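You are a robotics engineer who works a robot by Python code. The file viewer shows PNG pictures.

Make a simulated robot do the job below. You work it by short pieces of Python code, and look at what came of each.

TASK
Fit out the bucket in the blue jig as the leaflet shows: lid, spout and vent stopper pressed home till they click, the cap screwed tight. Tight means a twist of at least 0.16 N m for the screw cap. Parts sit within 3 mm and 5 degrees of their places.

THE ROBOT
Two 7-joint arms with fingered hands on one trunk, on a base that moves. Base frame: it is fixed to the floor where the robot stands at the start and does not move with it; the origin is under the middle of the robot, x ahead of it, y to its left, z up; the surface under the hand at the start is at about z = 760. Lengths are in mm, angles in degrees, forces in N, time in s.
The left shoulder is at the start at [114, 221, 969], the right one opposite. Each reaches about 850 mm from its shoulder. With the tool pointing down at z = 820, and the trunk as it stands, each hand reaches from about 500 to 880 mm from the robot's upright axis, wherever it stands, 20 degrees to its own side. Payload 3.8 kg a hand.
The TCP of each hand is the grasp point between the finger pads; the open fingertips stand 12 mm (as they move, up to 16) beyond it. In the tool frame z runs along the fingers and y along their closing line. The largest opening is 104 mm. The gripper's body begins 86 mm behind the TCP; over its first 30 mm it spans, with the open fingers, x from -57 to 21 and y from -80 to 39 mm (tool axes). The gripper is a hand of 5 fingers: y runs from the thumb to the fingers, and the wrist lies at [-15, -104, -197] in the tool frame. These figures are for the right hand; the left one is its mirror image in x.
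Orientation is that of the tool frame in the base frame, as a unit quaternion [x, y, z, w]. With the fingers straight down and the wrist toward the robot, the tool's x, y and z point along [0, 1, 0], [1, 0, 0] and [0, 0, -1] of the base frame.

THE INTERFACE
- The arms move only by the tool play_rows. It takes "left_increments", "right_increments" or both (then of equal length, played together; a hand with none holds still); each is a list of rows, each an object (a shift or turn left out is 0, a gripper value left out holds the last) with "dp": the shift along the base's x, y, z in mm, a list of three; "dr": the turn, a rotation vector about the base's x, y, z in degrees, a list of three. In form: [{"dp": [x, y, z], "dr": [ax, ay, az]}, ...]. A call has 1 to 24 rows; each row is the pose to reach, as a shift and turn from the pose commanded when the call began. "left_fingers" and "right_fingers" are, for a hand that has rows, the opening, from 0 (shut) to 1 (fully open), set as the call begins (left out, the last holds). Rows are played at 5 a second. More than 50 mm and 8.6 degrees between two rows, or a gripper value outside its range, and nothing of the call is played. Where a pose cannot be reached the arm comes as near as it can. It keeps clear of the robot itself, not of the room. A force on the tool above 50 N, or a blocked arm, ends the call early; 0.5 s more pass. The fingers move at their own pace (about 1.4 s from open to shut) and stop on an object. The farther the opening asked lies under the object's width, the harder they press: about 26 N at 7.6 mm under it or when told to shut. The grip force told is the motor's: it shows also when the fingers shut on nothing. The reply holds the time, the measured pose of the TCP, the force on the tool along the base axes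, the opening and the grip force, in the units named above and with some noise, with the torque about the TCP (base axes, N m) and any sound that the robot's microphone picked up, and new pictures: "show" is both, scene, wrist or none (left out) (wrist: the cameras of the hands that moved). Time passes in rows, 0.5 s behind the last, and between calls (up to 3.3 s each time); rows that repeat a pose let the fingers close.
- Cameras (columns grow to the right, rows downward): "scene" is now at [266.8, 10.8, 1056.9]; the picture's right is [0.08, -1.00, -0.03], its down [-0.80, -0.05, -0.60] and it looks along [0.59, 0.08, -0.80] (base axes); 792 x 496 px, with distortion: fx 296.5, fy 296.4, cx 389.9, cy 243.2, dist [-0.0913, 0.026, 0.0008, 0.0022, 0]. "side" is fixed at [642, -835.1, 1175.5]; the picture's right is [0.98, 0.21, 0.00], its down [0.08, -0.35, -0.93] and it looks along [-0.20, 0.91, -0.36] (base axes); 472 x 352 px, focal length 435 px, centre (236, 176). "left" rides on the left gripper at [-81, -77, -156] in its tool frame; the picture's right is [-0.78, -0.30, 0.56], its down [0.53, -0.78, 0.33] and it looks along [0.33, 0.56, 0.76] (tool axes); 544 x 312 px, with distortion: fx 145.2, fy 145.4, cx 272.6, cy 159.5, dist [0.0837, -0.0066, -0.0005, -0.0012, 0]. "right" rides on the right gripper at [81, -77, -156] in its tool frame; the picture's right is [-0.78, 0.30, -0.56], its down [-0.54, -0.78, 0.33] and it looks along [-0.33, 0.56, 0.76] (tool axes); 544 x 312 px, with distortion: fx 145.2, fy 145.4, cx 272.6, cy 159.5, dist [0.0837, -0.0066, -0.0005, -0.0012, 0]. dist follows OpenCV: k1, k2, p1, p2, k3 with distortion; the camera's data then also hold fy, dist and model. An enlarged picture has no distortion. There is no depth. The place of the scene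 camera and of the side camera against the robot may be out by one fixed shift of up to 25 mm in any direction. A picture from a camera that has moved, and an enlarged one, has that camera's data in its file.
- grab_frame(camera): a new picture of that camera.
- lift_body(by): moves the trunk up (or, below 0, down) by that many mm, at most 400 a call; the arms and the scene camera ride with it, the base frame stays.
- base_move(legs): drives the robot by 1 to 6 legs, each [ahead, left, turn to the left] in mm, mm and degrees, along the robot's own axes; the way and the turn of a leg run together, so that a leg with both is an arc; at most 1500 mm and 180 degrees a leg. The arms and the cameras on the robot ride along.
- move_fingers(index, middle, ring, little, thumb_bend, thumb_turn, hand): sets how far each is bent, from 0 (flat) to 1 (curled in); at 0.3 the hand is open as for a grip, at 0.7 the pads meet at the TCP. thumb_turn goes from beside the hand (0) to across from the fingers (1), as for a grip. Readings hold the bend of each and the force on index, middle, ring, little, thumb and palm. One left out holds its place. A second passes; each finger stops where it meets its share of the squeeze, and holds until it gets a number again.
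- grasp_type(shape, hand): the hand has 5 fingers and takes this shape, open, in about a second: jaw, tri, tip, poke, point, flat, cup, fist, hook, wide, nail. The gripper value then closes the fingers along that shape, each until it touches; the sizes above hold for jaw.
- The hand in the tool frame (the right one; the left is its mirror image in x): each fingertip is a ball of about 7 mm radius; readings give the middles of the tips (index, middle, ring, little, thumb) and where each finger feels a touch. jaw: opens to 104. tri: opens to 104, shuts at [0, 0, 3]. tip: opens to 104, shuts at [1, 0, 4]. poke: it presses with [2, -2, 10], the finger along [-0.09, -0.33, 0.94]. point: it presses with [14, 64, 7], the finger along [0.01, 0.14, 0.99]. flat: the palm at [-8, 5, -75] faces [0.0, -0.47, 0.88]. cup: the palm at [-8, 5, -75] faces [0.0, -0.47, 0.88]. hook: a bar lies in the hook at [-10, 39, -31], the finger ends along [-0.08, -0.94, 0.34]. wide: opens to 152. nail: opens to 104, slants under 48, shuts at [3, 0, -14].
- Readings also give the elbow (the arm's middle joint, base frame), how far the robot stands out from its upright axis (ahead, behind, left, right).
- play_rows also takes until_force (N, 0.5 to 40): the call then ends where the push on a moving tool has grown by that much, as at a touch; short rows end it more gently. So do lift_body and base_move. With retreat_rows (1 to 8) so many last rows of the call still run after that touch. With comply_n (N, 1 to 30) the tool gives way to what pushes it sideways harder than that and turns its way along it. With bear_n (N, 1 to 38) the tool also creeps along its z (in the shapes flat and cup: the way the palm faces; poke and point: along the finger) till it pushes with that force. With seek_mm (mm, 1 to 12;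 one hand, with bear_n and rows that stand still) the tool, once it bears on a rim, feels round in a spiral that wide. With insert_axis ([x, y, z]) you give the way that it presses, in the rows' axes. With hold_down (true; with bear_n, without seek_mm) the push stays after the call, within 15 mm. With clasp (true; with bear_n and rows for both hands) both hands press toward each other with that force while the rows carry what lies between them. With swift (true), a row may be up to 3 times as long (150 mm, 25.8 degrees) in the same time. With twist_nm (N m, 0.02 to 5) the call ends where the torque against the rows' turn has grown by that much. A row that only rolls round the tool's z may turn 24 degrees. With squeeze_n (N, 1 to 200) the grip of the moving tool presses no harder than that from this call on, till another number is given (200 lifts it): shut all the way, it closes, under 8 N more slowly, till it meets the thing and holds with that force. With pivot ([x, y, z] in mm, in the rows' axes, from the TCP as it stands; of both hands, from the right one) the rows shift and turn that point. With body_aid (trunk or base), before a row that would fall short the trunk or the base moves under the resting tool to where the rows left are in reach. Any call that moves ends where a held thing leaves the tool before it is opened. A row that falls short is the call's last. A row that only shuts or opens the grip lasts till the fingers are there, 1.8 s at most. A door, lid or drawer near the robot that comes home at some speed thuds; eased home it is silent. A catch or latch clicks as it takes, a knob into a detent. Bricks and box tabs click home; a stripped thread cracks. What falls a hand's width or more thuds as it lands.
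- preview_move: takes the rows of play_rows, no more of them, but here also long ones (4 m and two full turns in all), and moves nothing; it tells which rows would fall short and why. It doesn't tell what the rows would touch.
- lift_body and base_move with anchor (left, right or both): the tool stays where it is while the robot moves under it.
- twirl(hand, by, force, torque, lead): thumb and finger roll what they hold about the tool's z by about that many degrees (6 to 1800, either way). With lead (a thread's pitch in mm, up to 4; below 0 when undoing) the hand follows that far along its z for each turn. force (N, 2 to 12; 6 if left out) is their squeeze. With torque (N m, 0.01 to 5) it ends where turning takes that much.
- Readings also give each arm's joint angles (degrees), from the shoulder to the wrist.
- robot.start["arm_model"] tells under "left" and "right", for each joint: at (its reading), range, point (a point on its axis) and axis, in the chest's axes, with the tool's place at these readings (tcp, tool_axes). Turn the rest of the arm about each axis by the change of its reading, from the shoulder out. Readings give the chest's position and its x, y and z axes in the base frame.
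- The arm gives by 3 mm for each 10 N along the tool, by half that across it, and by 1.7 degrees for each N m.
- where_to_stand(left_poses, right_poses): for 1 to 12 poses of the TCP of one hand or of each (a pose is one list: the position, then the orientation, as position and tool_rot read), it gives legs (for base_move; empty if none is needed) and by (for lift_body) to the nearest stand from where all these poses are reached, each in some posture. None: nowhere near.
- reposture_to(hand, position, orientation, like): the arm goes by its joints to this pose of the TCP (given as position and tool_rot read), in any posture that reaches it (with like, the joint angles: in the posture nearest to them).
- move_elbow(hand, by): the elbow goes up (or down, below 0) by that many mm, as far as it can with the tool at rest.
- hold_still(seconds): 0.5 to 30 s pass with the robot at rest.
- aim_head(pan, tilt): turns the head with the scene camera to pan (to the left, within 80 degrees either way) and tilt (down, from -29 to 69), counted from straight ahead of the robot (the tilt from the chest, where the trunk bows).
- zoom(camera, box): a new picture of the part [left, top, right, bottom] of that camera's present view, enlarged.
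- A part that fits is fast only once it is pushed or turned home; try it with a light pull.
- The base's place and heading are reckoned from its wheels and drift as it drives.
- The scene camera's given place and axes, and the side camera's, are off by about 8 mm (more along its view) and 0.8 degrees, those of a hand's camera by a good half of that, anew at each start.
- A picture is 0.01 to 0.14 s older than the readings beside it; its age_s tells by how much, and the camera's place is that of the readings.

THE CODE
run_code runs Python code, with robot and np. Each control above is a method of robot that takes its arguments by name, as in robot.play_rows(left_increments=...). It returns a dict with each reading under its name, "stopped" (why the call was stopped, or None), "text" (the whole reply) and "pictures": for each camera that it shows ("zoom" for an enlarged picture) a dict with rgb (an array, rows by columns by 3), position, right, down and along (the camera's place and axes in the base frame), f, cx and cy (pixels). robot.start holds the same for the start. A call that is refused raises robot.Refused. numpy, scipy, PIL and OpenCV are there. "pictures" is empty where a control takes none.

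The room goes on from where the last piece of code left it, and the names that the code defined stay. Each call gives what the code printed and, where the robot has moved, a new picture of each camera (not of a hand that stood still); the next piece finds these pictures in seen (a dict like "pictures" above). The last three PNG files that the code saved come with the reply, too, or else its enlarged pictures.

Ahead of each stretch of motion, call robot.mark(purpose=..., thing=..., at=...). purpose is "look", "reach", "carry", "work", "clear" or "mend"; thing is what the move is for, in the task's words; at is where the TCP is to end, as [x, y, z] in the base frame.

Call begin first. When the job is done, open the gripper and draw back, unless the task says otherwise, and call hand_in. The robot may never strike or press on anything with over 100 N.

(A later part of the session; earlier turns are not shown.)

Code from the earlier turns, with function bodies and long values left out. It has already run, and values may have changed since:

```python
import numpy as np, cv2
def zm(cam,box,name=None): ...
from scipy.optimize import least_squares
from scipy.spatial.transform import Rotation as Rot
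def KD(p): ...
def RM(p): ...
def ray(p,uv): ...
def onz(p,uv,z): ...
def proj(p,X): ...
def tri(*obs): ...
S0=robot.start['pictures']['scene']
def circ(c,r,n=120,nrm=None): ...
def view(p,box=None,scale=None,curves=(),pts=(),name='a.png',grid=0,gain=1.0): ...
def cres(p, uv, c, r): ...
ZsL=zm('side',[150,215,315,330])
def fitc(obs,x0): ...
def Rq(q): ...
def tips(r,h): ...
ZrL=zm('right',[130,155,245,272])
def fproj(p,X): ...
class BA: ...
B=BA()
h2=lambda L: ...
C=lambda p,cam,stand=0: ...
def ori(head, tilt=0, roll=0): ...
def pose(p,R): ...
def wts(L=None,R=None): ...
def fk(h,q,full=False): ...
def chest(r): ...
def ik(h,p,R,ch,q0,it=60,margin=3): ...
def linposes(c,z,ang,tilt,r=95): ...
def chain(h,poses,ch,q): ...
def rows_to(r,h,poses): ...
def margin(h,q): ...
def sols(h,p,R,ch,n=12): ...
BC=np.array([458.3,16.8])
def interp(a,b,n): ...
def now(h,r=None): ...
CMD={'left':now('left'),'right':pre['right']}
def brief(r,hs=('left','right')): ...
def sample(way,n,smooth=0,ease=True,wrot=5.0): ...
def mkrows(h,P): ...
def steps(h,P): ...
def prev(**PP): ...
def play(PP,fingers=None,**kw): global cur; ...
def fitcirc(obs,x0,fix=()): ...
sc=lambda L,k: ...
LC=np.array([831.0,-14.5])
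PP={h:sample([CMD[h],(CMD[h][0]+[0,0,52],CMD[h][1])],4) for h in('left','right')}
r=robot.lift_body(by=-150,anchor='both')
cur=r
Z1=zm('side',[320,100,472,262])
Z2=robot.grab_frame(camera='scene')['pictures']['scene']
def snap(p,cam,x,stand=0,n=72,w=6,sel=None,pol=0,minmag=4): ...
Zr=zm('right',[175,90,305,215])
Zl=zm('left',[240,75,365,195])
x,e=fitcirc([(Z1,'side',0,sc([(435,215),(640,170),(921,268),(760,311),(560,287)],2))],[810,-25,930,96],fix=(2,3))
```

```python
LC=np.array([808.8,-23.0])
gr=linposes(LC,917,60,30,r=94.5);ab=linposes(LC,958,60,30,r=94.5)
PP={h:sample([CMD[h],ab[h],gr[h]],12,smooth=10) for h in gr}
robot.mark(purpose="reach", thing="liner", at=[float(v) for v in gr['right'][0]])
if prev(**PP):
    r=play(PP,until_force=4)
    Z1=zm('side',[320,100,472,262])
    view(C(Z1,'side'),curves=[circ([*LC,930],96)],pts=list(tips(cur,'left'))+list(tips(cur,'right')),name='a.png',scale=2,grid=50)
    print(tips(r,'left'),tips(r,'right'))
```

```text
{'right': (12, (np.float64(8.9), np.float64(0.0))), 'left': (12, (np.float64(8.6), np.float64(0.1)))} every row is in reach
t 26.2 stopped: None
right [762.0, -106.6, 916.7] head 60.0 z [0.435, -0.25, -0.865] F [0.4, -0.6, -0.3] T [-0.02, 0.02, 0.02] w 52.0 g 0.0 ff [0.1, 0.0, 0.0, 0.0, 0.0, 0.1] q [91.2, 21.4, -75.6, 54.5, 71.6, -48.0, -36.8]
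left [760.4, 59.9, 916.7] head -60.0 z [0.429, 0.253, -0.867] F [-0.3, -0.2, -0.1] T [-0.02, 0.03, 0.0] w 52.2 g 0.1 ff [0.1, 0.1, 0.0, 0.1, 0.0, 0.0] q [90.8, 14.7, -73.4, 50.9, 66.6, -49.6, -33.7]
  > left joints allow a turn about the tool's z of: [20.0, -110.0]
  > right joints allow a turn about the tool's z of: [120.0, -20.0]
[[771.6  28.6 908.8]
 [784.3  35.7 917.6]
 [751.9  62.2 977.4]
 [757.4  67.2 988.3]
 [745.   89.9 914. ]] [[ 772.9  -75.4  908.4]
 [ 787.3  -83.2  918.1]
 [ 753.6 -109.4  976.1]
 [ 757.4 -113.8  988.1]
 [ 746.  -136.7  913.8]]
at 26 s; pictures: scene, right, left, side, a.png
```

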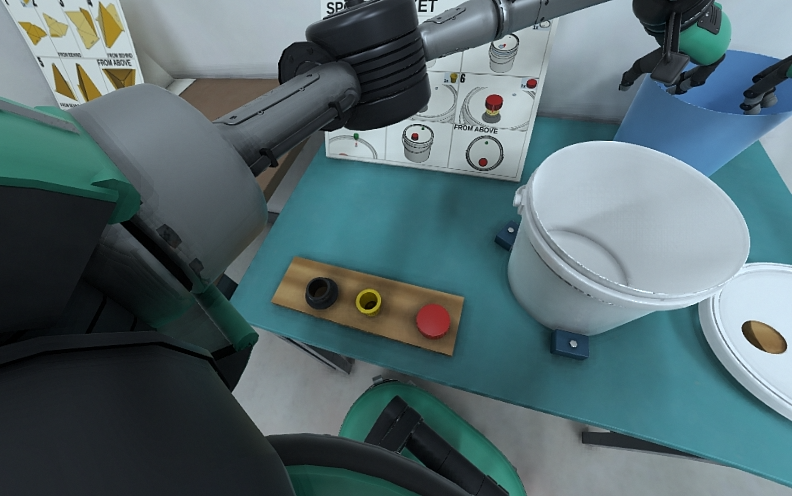

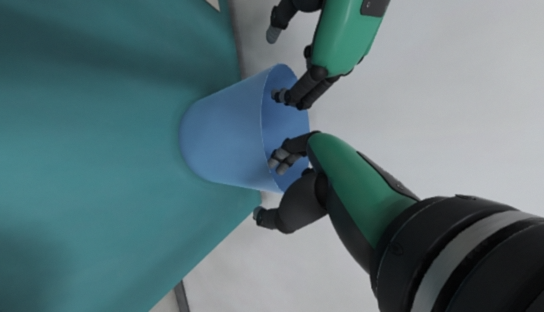

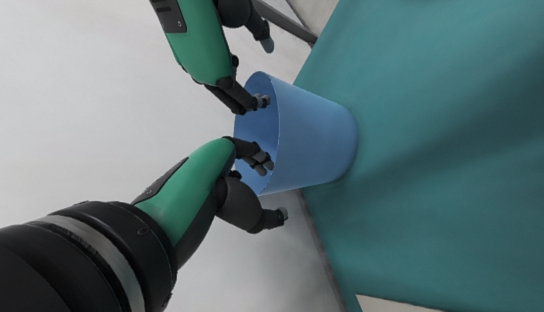

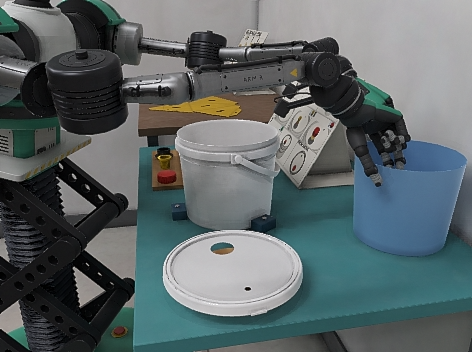

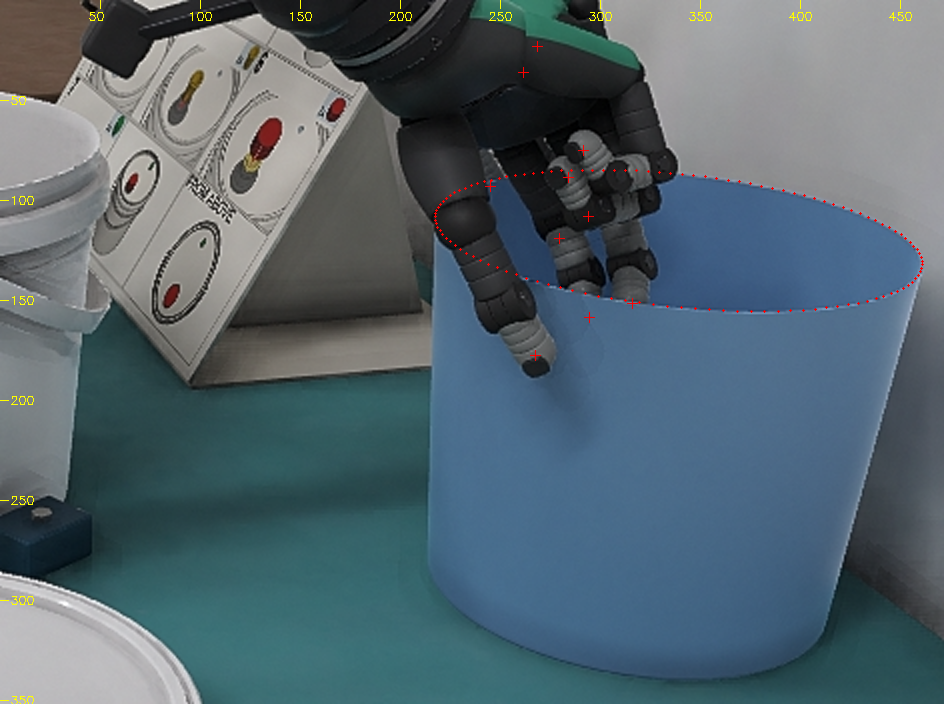

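```python
r=play({h:[CMD[h]] for h in gr},{'left':0,'right':0},squeeze_n=15)
ok=all(r[h+'_finger forces'][4]>4 for h in gr)
if ok:
    robot.mark(purpose="carry", thing="liner", at=[411,-65,958])
    w=[linposes(c,z,60,30,r=94.5) for c,z in[(LC,940),((760,-15),985)]]
    PP={h:sample([CMD[h]]+[x[h] for x in w],8,smooth=15) for h in gr}
    r=play(PP)
    Z1=zm('side',[300,70,472,262])
    view(C(Z1,'side'),curves=[circ([760,-15,998],96),circ([760,-15,829],84)],name='a.png',scale=2,grid=50)
```

```text
t 29.1 stopped: None
right [761.9, -105.9, 916.2] head 59.9 z [0.433, -0.249, -0.866] F [-1.1, -0.3, -0.5] T [0.07, -0.01, 0.02] w 0.3 g 15.6 ff [9.0, 4.8, 0.0, 0.0, 13.4, 0.0] q [91.2, 21.5, -75.6, 54.7, 71.5, -47.9, -36.6]
left [760.5, 59.0, 916.8] head -60.1 z [0.429, 0.252, -0.868] F [0.1, -0.2, -1.0] T [-0.06, -0.02, -0.01] w 4.6 g 15.2 ff [6.8, 4.3, 0.0, 0.1, 10.9, 0.1] q [90.7, 14.5, -73.4, 50.7, 66.6, -49.5, -33.7]
  > left_mean force: [0.02, -0.6, 0.01]
  > left_touch: [[-9.3, 4.0, 4.1], [9.9, 6.0, 2.7], -, -, [-1.4, 2.1, 1.4]]
  > right_mean force: [0.3, 0.39, 0.17]
  > right_touch: [[8.6, 1.3, 5.5], [-10.2, 2.4, 2.4], -, -, [-0.2, -2.2, 2.4]]
  > left joints allow a turn about the tool's z of: [20.0, -110.0]
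  > right joints allow a turn about the tool's z of: [120.0, -20.0]
t 31.2 stopped: None
right [714.0, -97.9, 983.3] head 59.9 z [0.433, -0.249, -0.866] F [0.0, 0.6, 0.3] T [0.07, 0.02, -0.02] w 0.0 g 15.2 ff [9.3, 4.9, 0.0, 0.0, 13.2, 0.1] q [96.8, 30.1, -76.2, 73.5, 69.6, -56.2, -24.6]
left [711.2, 67.3, 984.0] head -60.0 z [0.431, 0.253, -0.866] F [0.0, -1.2, 0.5] T [-0.02, 0.01, -0.02] w 4.5 g 15.1 ff [7.2, 4.7, 0.0, 0.1, 10.7, 0.0] q [95.4, 25.3, -73.4, 71.7, 65.7, -58.7, -22.7]
  > left_touch: [[-9.3, 3.9, 3.1], [9.7, 6.4, 2.6], -, -, [-1.4, 1.0, 1.2]]
  > right_touch: [[8.2, 0.0, 4.4], [-9.9, 2.5, 3.8], -, -, [0.2, -1.4, 2.3]]
  > left joints allow a turn about the tool's z of: [50.0, -130.0]
  > right joints allow a turn about the tool's z of: [120.0, -50.0]
at 31 s; pictures: scene, right, left, side, a.png
```

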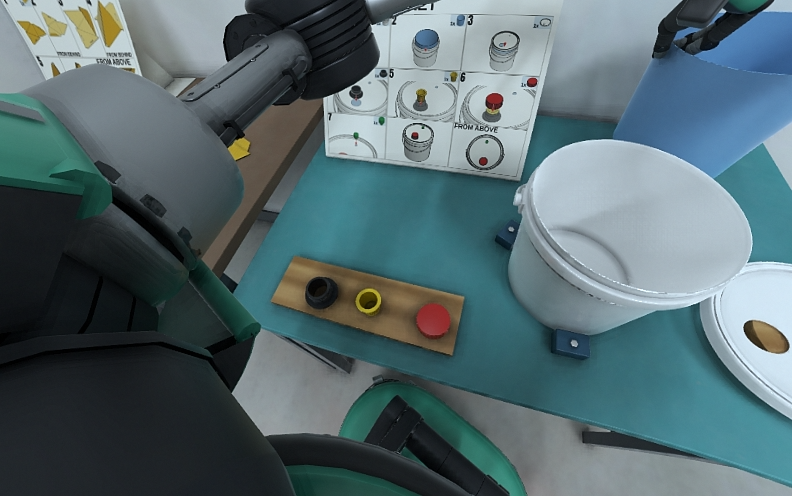

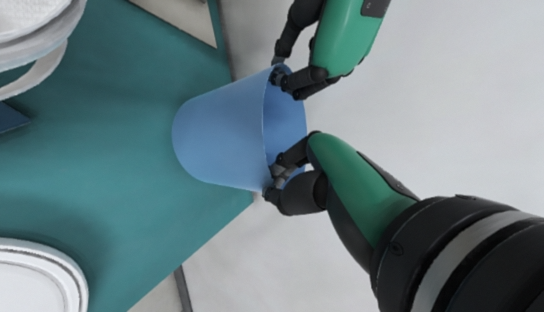

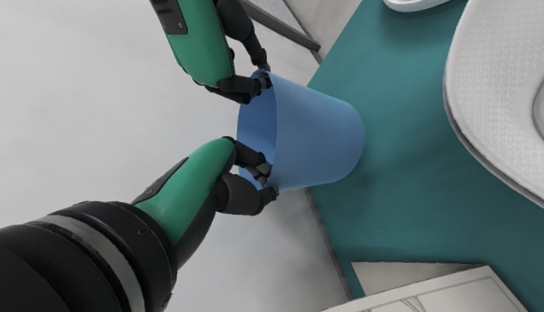

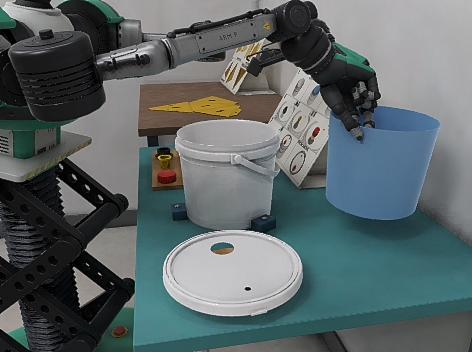

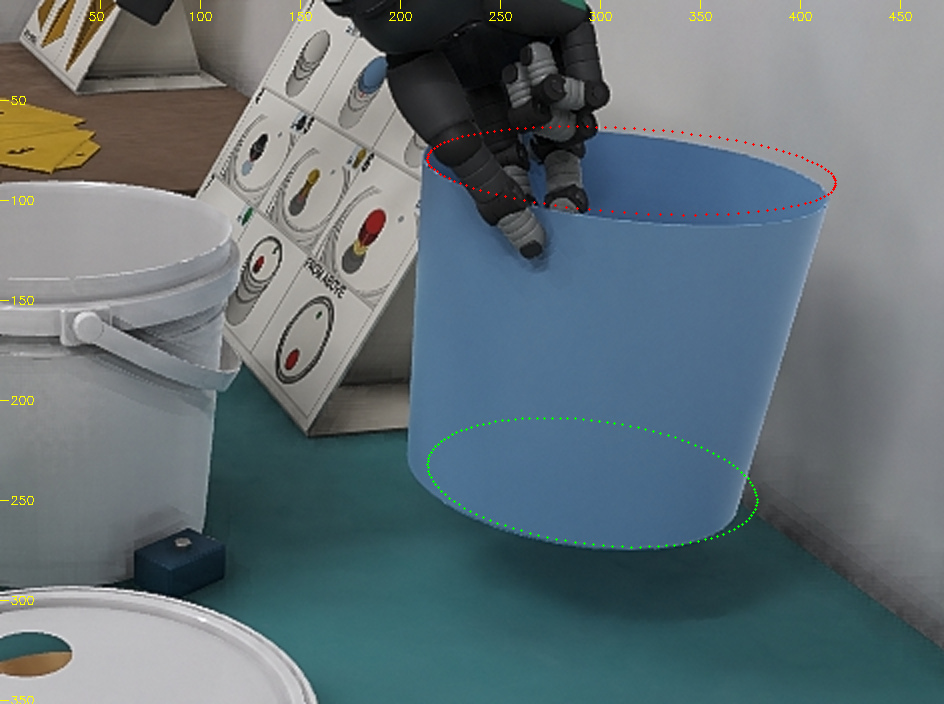

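```python
r=robot.lift_body(by=150);cur=r;brief(r);CH=chest(r);print(CH[0])
for h in CMD: CMD[h]=now(h)
Z1=zm('side',[290,0,472,170])
view(C(Z1,'side'),curves=[circ([760,-15,1148],96),circ([760,-15,979],84)],name='a.png',scale=2,grid=50)
```

```text
t 33.7 stopped: None
left [713.5, 68.0, 1132.1] head -60.2 z [0.431, 0.252, -0.867] F [-0.3, -0.8, -0.5] T [0.01, -0.02, -0.04] w 4.2 g 15.1 ff [6.7, 4.4, 0.0, 0.0, 11.3, 0.1] q [77.0, 11.7, -49.3, 55.0, 50.4, -64.0, -38.7]
right [713.4, -97.7, 1132.1] head 59.9 z [0.435, -0.251, -0.865] F [0.0, 0.7, 0.5] T [0.02, 0.0, -0.01] w 0.0 g 15.0 ff [8.9, 4.5, 0.1, 0.0, 13.4, 0.0] q [76.4, 16.0, -49.7, 57.2, 53.4, -63.5, -40.2]
  > left_touch: [[-9.2, 4.3, 4.0], [9.1, 6.0, 3.5], -, -, [-1.2, 1.1, 0.2]]
  > right_touch: [[7.9, 0.7, 5.4], [-10.0, 1.8, 4.0], -, -, [0.5, -2.3, 2.0]]
[ -19.2    0.3 1275.2]
at 34 s; pictures: scene, right, left, side, a.png
```

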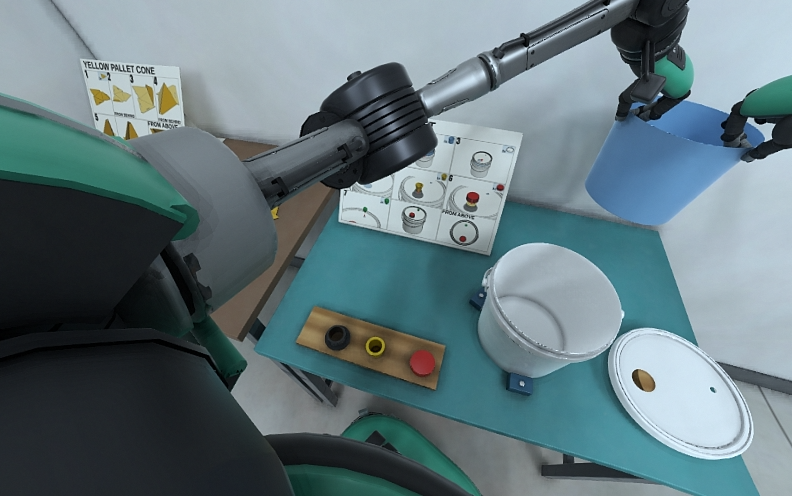

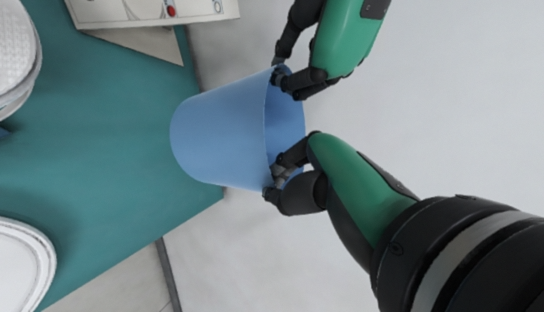

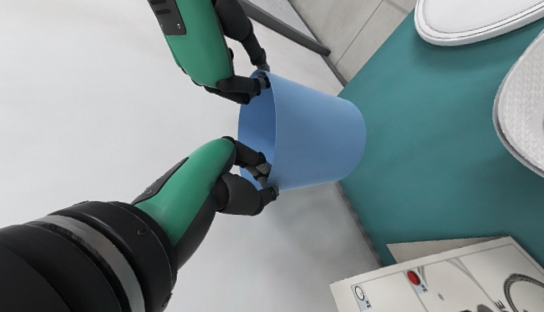

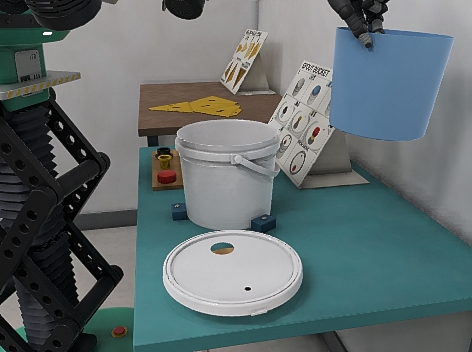

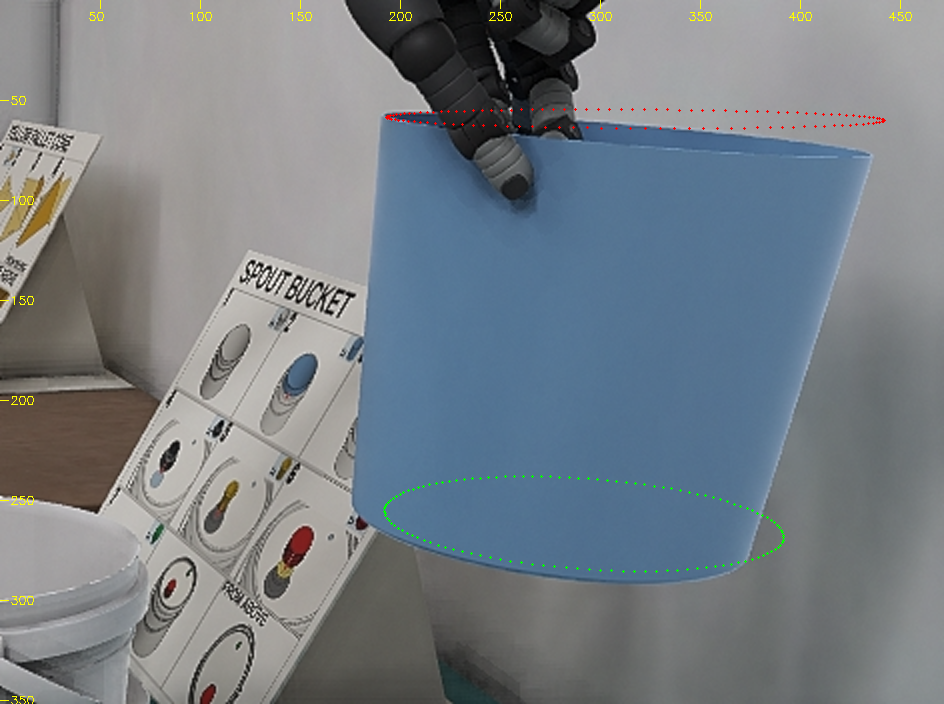

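```python
def fitliner(top,bot,x0):
    def mk(x):
        n=np.array([x[3],x[4],1.]);n/=np.linalg.norm(n)
        return np.r_[x[:3],96,n],np.r_[x[:3]-n*168,84,n]
    def f(x):
        a,b=mk(x)
        return np.concatenate([B.one(('c',p,c,0,a,np.array(uv,float),1,''),B.v) for p,c,uv in top]+[B.one(('c',p,c,0,b,np.array(uv,float),1,''),B.v) for p,c,uv in bot])
    s=least_squares(f,x0,jac='3-point',x_scale=[1,1,1,.01,.01],loss='soft_l1');return s.x,s.fun
Sx=seen['scene']
x,e=fitliner([(Z1,'side',sc([(381,117),(872,157),(700,149),(600,122)],2))],[(Z1,'side',sc([(640,583),(450,556),(720,573)],2)),(Sx,'scene',[(640,223),(600,204),(660,223)])],[757,-15,1141,.07,0]);print(np.round(x,3).tolist(),e)
top=x[:3].copy();nrm=np.array([x[3],x[4],1.]);nrm/=np.linalg.norm(nrm)
def rigid(src,dst,Rc,h):
    p,R=CMD[h];return (np.array(dst)+Rc.apply(p-src),Rc*R)
Rc=Rot.from_rotvec(np.cross(nrm,[0,0,1]));print(np.degrees(Rc.as_rotvec()))
PP={h:sample([CMD[h],rigid(top,[*BC,1143],Rc,h),rigid(top,[*BC,1085],Rc,h)],20,smooth=20) for h in gr}
print(PP['right'][-1][0],PP['left'][-1][0])
ok=prev(**PP)
PP2={h:PP[h]+sample([PP[h][-1],rigid(top,[*BC,970],Rc,h)],4) for h in gr};prev(**PP2)
```

```text
[758.316, -12.853, 1142.088, 0.072, -0.004] [-1.4 -1.4  0.2 -0.  -0.1  0.3  0.9  0.4  2.1 -0.1]
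[-0.2 -4.1  0. ]
[ 414.2  -68.1 1072.2] [ 414.3   97.6 1071.5]
{'right': (20, (np.float64(22.8), np.float64(0.3))), 'left': (20, (np.float64(22.8), np.float64(0.3)))} every row is in reach
{'right': (24, (np.float64(34.7), np.float64(0.3))), 'left': (24, (np.float64(34.7), np.float64(0.3)))} every row is in reach
at 34 s; pictures: scene, side
```

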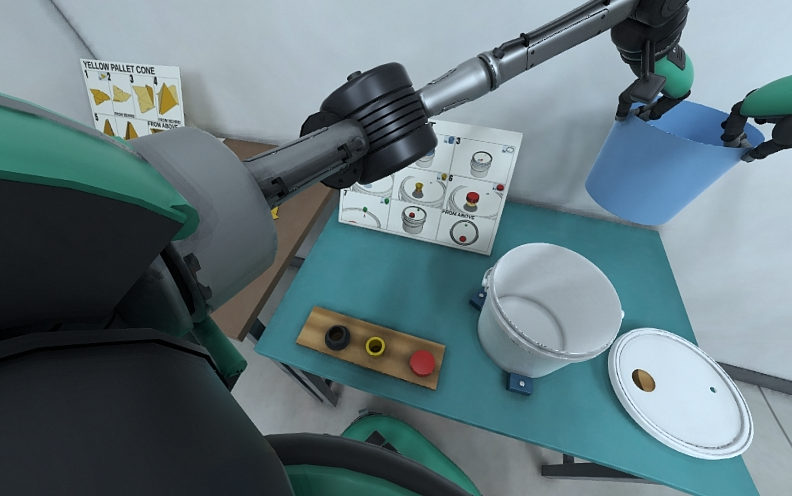

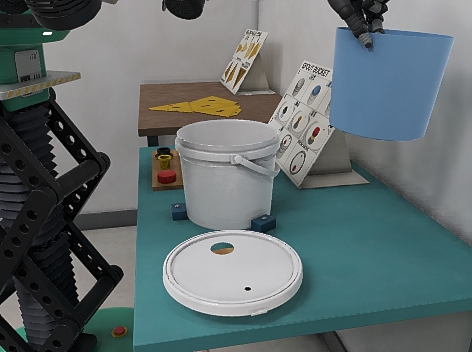

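```python
PP={h:sample([CMD[h],rigid(top,[*BC,1143],Rc,h),rigid(top,[*BC,1100],Rc,h)],16,smooth=18) for h in gr}
r=play(PP)
Z1=zm('side',[150,20,310,200])
view(C(Z1,'side'),curves=[circ([*BC,1100],96),circ([*BC,945],103.8)],name='a.png',scale=2,grid=50)
```

```text
t 37.5 stopped: None
right [413.1, -67.3, 1090.2] head 60.0 z [0.49, -0.257, -0.833] F [0.1, -2.1, -0.5] T [0.03, 0.02, 0.01] w 0.0 g 14.6 ff [8.0, 4.2, 0.0, 0.0, 13.9, 0.0] q [48.7, 44.1, -52.3, 138.4, 33.2, -83.0, 2.8]
left [412.1, 97.3, 1089.0] head -60.2 z [0.491, 0.246, -0.836] F [0.5, 1.0, -0.5] T [-0.02, 0.06, -0.03] w 4.3 g 14.7 ff [6.5, 4.0, 0.0, 0.0, 12.2, 0.1] q [42.9, 50.1, -45.6, 140.8, 36.2, -79.0, -0.5]
  > left_touch: [[-7.5, 3.3, 4.5], [8.7, 5.2, 2.9], -, -, [-0.6, 0.8, 0.4]]
  > right_touch: [[8.3, 2.0, 5.0], [-10.6, 1.9, 2.9], -, -, [0.2, -2.2, 1.8]]
  > left joints allow a turn about the tool's z of: [170.0, -20.0]
  > right joints allow a turn about the tool's z of: [120.0, -170.0]
at 38 s; pictures: scene, right, left, side, a.png
```

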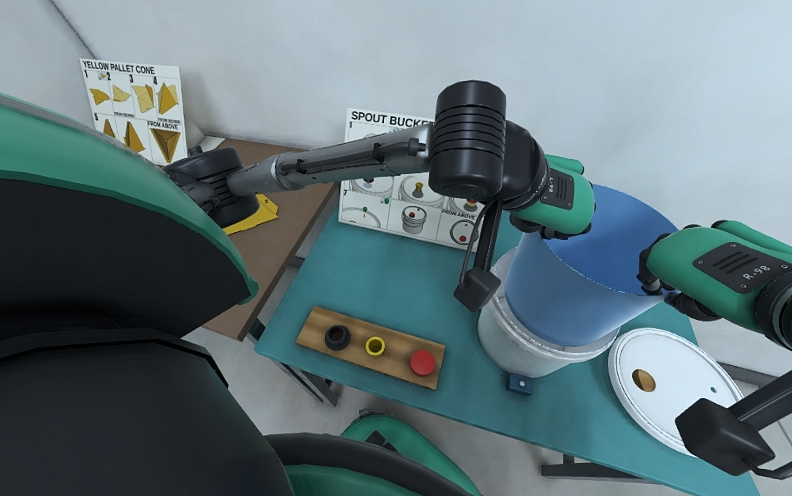

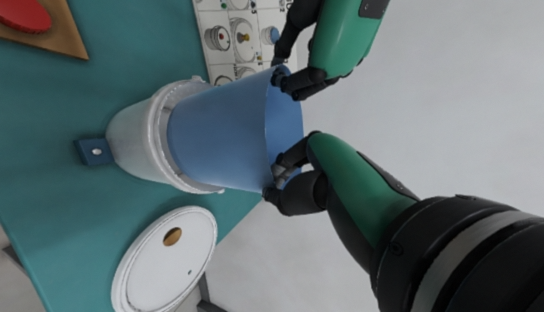

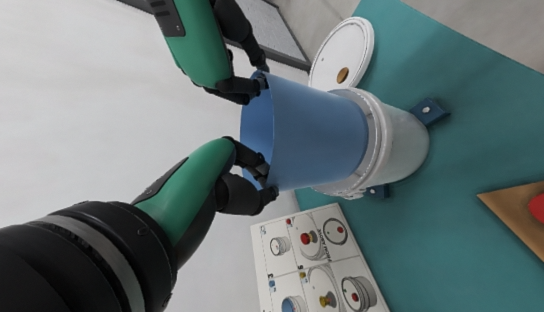

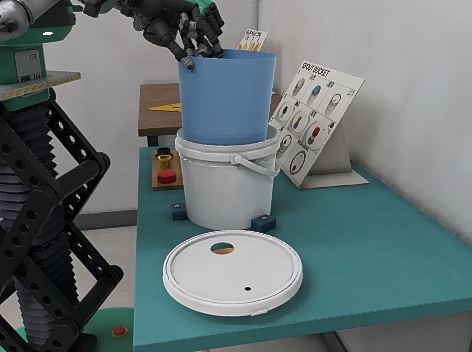

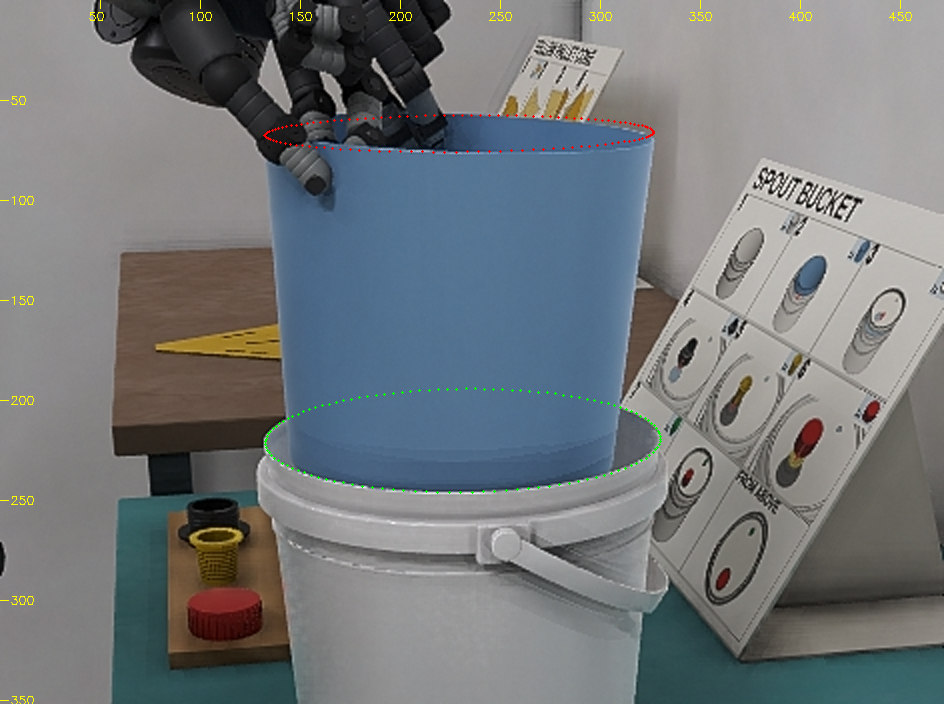

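```python
PP={h:sample([CMD[h],(CMD[h][0]+[1.5,0,-130],CMD[h][1])],10) for h in gr}
if prev(**PP):
    r=play(PP)
    print(tips(r,'left')[4],tips(r,'right')[4])
    if not r['stopped'] and max(abs(r['left_force'][2]),abs(r['right_force'][2]))<6:
        robot.mark(purpose="clear", thing="liner", at=[414,-68,1000])
        r=play({h:[CMD[h]] for h in gr},{'left':.3,'right':.3})
Z1=zm('scene',[460,210,660,400],'a.png')
```

```text
{'right': (10, (np.float64(16.4), np.float64(0.0))), 'left': (10, (np.float64(16.4), np.float64(0.0)))} every row is in reach
t 40.0 stopped: None
right [415.2, -68.0, 959.9] head 60.0 z [0.49, -0.257, -0.833] F [0.6, -0.8, -0.5] T [0.04, 0.04, 0.0] w 0.0 g 14.9 ff [7.4, 4.5, 0.0, 0.0, 13.0, 0.0] q [34.2, 46.7, -61.7, 130.9, 13.3, -65.5, 5.2]
left [414.0, 95.2, 960.7] head -60.2 z [0.491, 0.246, -0.836] F [0.2, 1.7, 0.2] T [-0.05, 0.01, -0.03] w 4.3 g 15.1 ff [6.4, 4.3, 0.0, 0.0, 12.0, 0.1] q [27.7, 51.7, -54.6, 132.9, 15.8, -61.2, 1.6]
  > left_touch: [[-6.6, 2.9, 4.7], [9.0, 5.0, 3.0], -, -, [-0.3, 1.6, 1.0]]
  > right_touch: [[7.9, 1.0, 5.0], [-8.8, 2.3, 2.8], -, -, [-0.2, -2.0, 2.1]]
  > left joints allow a turn about the tool's z of: [170.0, -120.0]
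  > right joints allow a turn about the tool's z of: [120.0, -170.0]
[412.8  98.8 958. ] [413.6 -74.4 957.8]
t 41.9 stopped: None
right [415.0, -68.3, 959.5] head 60.1 z [0.491, -0.254, -0.834] F [-0.8, 0.0, -0.5] T [0.03, 0.03, -0.03] w 30.9 g 0.0 ff [0.0, 0.0, 0.1, 0.0, 0.0, 0.0] q [34.2, 46.7, -61.8, 130.9, 13.3, -65.4, 5.2]
left [413.9, 94.7, 960.7] head -60.2 z [0.491, 0.246, -0.836] F [-0.5, -0.7, -0.8] T [0.02, -0.01, -0.02] w 31.5 g 0.0 ff [0.0, 0.0, 0.0, 0.1, 0.1, 0.1] q [27.7, 51.6, -54.7, 132.9, 15.6, -61.3, 1.6]
  > left_mean force: [0.13, 0.15, -0.2]
  > right_mean force: [0.15, -0.18, -0.09]
  > left joints allow a turn about the tool's z of: [170.0, -120.0]
  > right joints allow a turn about the tool's z of: [120.0, -170.0]
at 42 s; pictures: scene, right, left, side, a.png
```

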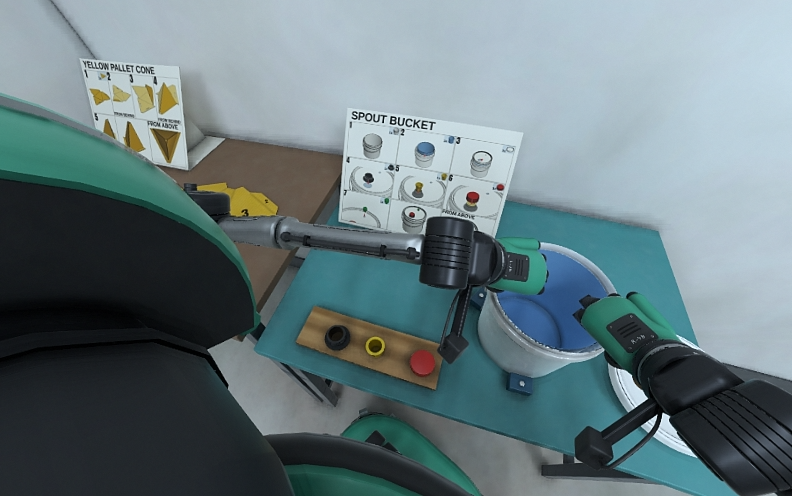

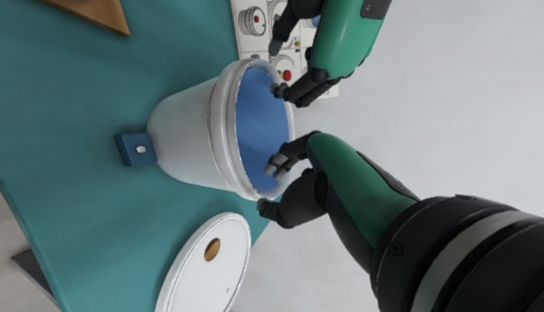

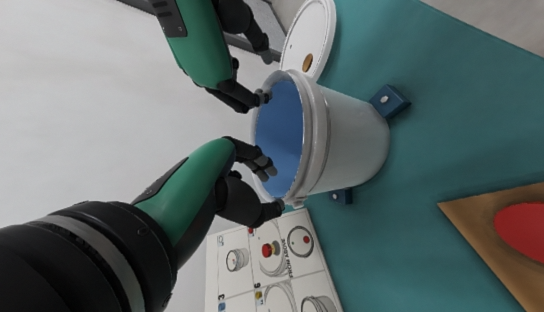

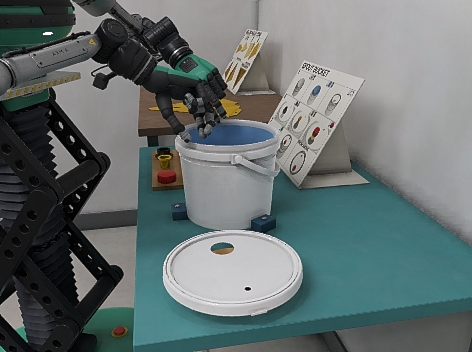

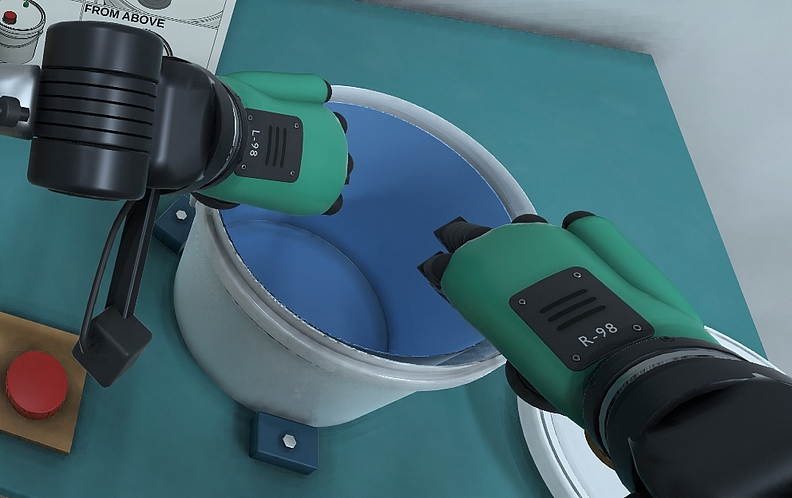

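```python
lidc=B.v['groove'][:2]
print('skirt bottom',fitcirc([(ZsL,'side',0,h2([(470,603),(200,539),(760,531),(300,581),(110,452),(850,444)])),(S0,'scene',0,[(685,311.3),(630,298),(580,268.5)])],[*lidc,787,109],fix=(0,1)))
print('top outer',fitcirc([(ZsL,'side',0,h2([(480,109),(250,150),(720,156)])),(ZrL,'right',0,h2([(578,39),(805,245),(520,526)]))],[*lidc,803,108],fix=(0,1)))
print('stand',fitcirc([(ZsL,'side',0,h2([(357,232),(410,217),(478,211)])),(ZrL,'right',0,h2([(448,226),(436,270),(436,315)])),(S0,'scene',0,[(592.5,227.5),(603,239),(618,250)])],[*lidc,790,50],fix=(0,1)))
print('panel',fitcirc([(ZsL,'side',0,h2([(480,140),(300,163),(700,177)])),(S0,'scene',0,[(610,168),(680,192),(735,255)])],[*lidc,799,95],fix=(0,1)))
Z1=zm('side',[165,115,290,180]);view(C(Z1,'side'),curves=[circ([*BC,945],103.8),circ([*BC,930],109),circ([*BC,918],109),circ([*BC,935],96)],name='a.png',scale=2.3,grid=50)
```

```text
skirt bottom (array([ 525.4, -251.3,  786.1,  108.1]), array([-0.6,  0.7, -1.4, -0.3,  3. , -2.4, -1.8,  1.9,  2.3]))
top outer (array([ 525.4, -251.3,  803.1,  109.4]), array([-0.6,  0.1,  0.4,  0.3,  0.5, -0.5]))
stand (array([ 525.4, -251.3,  795.6,   59.4]), array([ 0.5,  0.2,  0.2,  0.4,  0.4, -2.1,  0.5,  0.7,  0.7]))
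panel (array([ 525.4, -251.3,  799.3,   97.8]), array([ 0.9, -0.8, -2. ,  0.9,  1.6,  0.8]))
at 42 s; pictures: a.png
```

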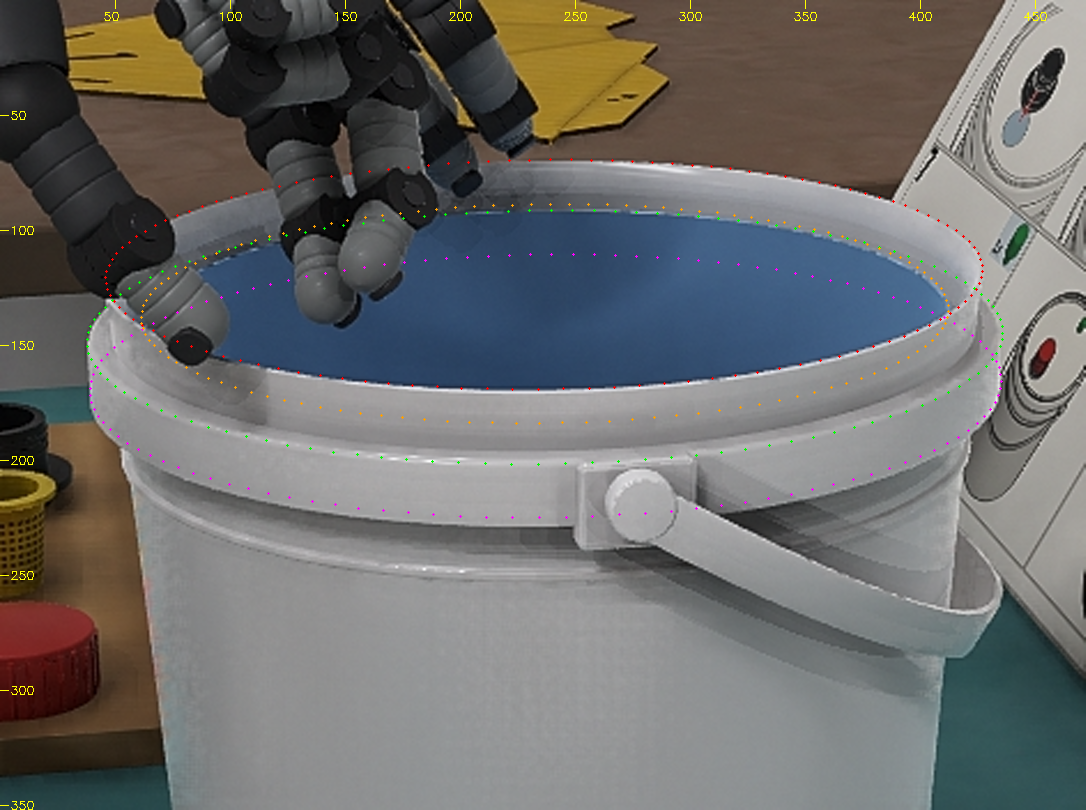

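```python
d=np.array([np.cos(np.radians(121)),np.sin(np.radians(121))])
hol=B.v['hole'][:2];print((hol-lidc),np.linalg.norm(hol-lidc))
def lidp(r,z): return (np.r_[hol+d*(r-54.3),z],ori(121))
WR=[CMD['right'],(np.array([420,-85,985.]),CMD['right'][1]),(np.array([470,-185,975.]),ori(105,0,-8)),(np.r_[hol+d*25,900],ori(121)),lidp(94,828)]
WL=[CMD['left'],(np.array([418,110,990.]),CMD['left'][1]),(np.array([480,190,1050.]),ori(-10))]
PP={'right':sample(WR,20,smooth=25),'left':sample(WL,16,smooth=20)};PP['left']+= [PP['left'][-1]]*4
robot.mark(purpose="reach", thing="lid", at=[float(v) for v in lidp(102,798)[0]])
if prev(**PP):
    r=play(PP,{'right':46/104,'left':.6})
    print(r['right_fingertips'],tips(r,'right'))
    Zl=zm('left',[370,100,544,300],'a.png')
    Zr=zm('right',[190,110,340,260]);view(C(Zr,'right'),curves=[circ([*hol,799.3],20.2),circ([*lidc,804],104.6)],pts=list(tips(r,'right')),name='b.png',scale=2,grid=50)
    Z1=zm('side',[165,185,290,290]);view(C(Z1,'side'),curves=[circ([*hol,799.3],20.2),circ([*lidc,804],104.6)],pts=list(tips(r,'right')),name='c.png',scale=2,grid=50)
```

```text
[-28.1  46.5] 54.32508487270494
{'right': (20, (np.float64(22.7), np.float64(5.8))), 'left': (20, (np.float64(14.1), np.float64(5.3)))} every row is in reach
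t 46.4 stopped: None
right [476.8, -169.5, 830.5] head 121.0 z [-0.004, 0.001, -1.0] F [1.3, -0.2, -0.1] T [0.02, 0.02, 0.01] w 44.3 g 0.1 ff [0.0, 0.1, 0.0, 0.0, 0.0, 0.0] q [54.7, 29.2, -63.9, 54.1, 97.1, -84.9, -106.1]
left [477.6, 189.2, 1052.2] head -10.2 z [0.004, 0.001, -1.0] F [0.3, -0.1, -0.1] T [-0.01, 0.02, 0.01] w 60.0 g 0.1 ff [0.0, 0.0, 0.1, 0.1, 0.0, 0.0] q [36.4, 48.7, -30.2, 121.2, 43.4, -85.2, 34.0]
  > left joints allow a turn about the tool's z of: [200.0, -130.0]
  > right joints allow a turn about the tool's z of: [290.0, -70.0]
[[8.8, 29.7, 4.6], [-8.0, 30.0, 3.9], [-25.0, -6.0, -55.3], [-36.3, -8.5, -62.5], [-0.1, -30.7, 3.2]] [[ 454.  -148.6  826. ]
 [ 468.2 -139.7  826.7]
 [ 501.6 -161.8  885.7]
 [ 512.6 -158.2  892.9]
 [ 492.7 -195.8  827.2]]
at 46 s; pictures: scene, right, left, side, a.png, b.png, c.png
```

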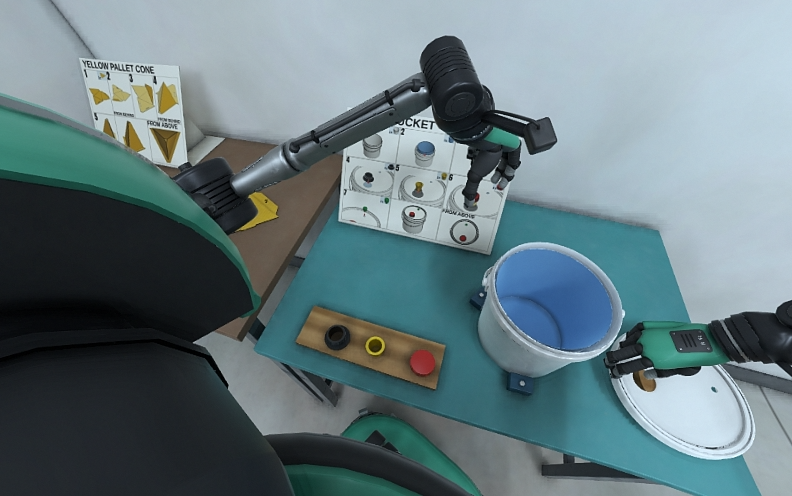

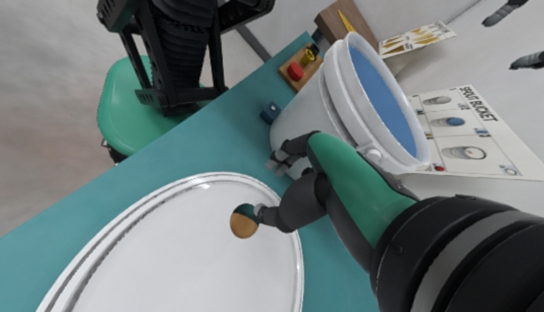

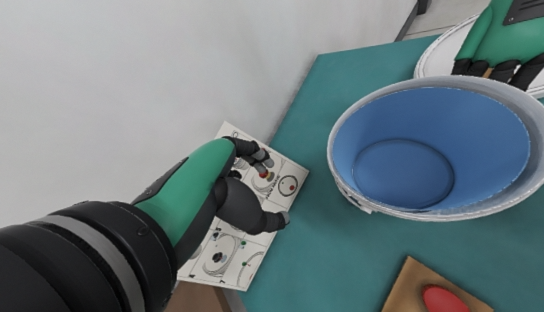

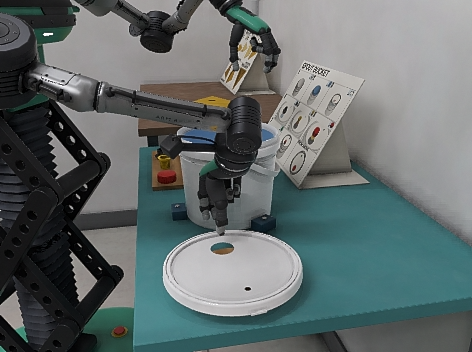

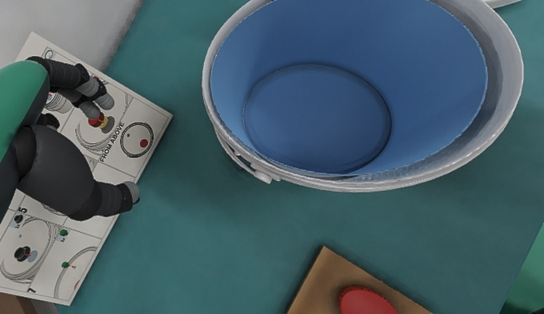

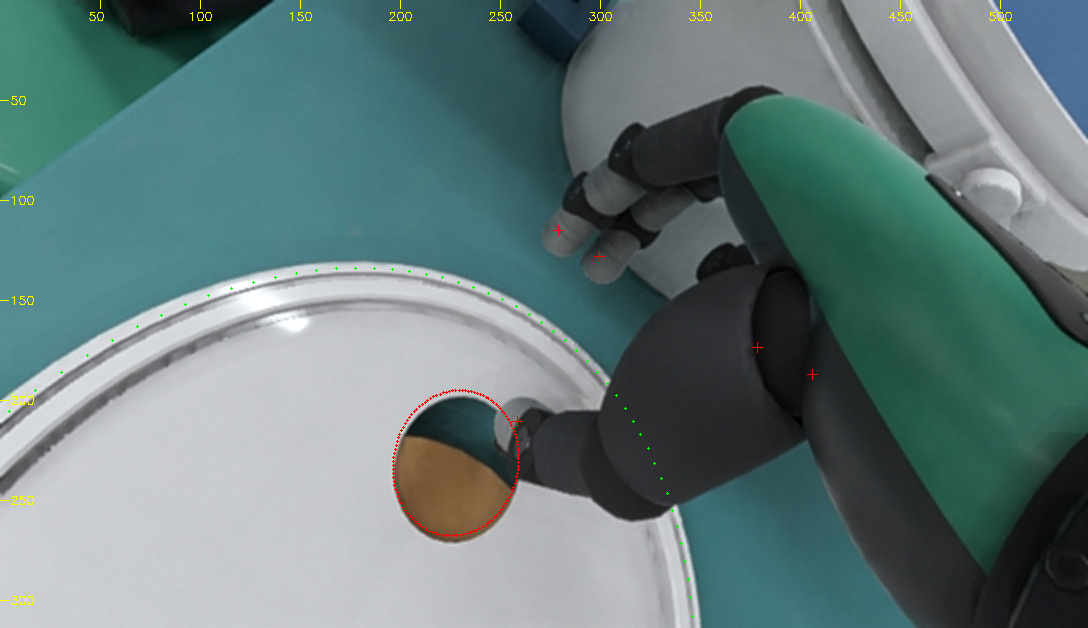

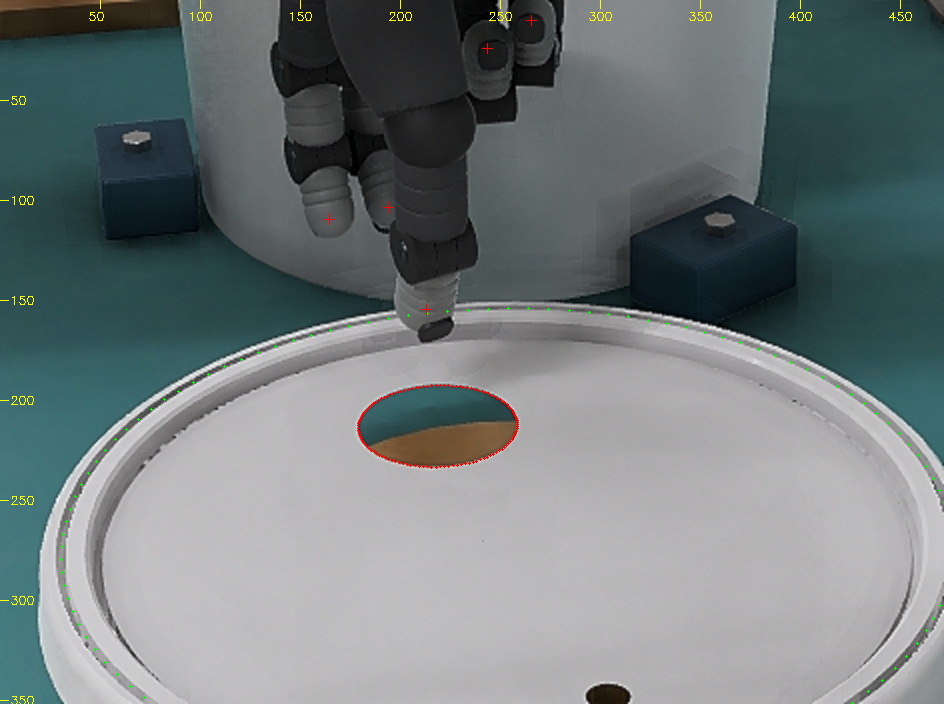

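```python
Zc=zm('scene',[470,230,640,380]);view(C(Zc,'scene'),curves=[circ([*BC,945],103.8),circ([*BC,933.5],96)],name='a.png',scale=1.5,grid=50)
Zl=zm('left',[320,60,544,230]);view(C(Zl,'left'),curves=[circ([*BC,945],103.8),circ([*BC,933.5],96),circ([*BC,766],83)],name='b.png',scale=2,grid=50)
zm('right',[0,0,330,200],'c.png')
```

```text
at 46 s; pictures: a.png, b.png, c.png
```

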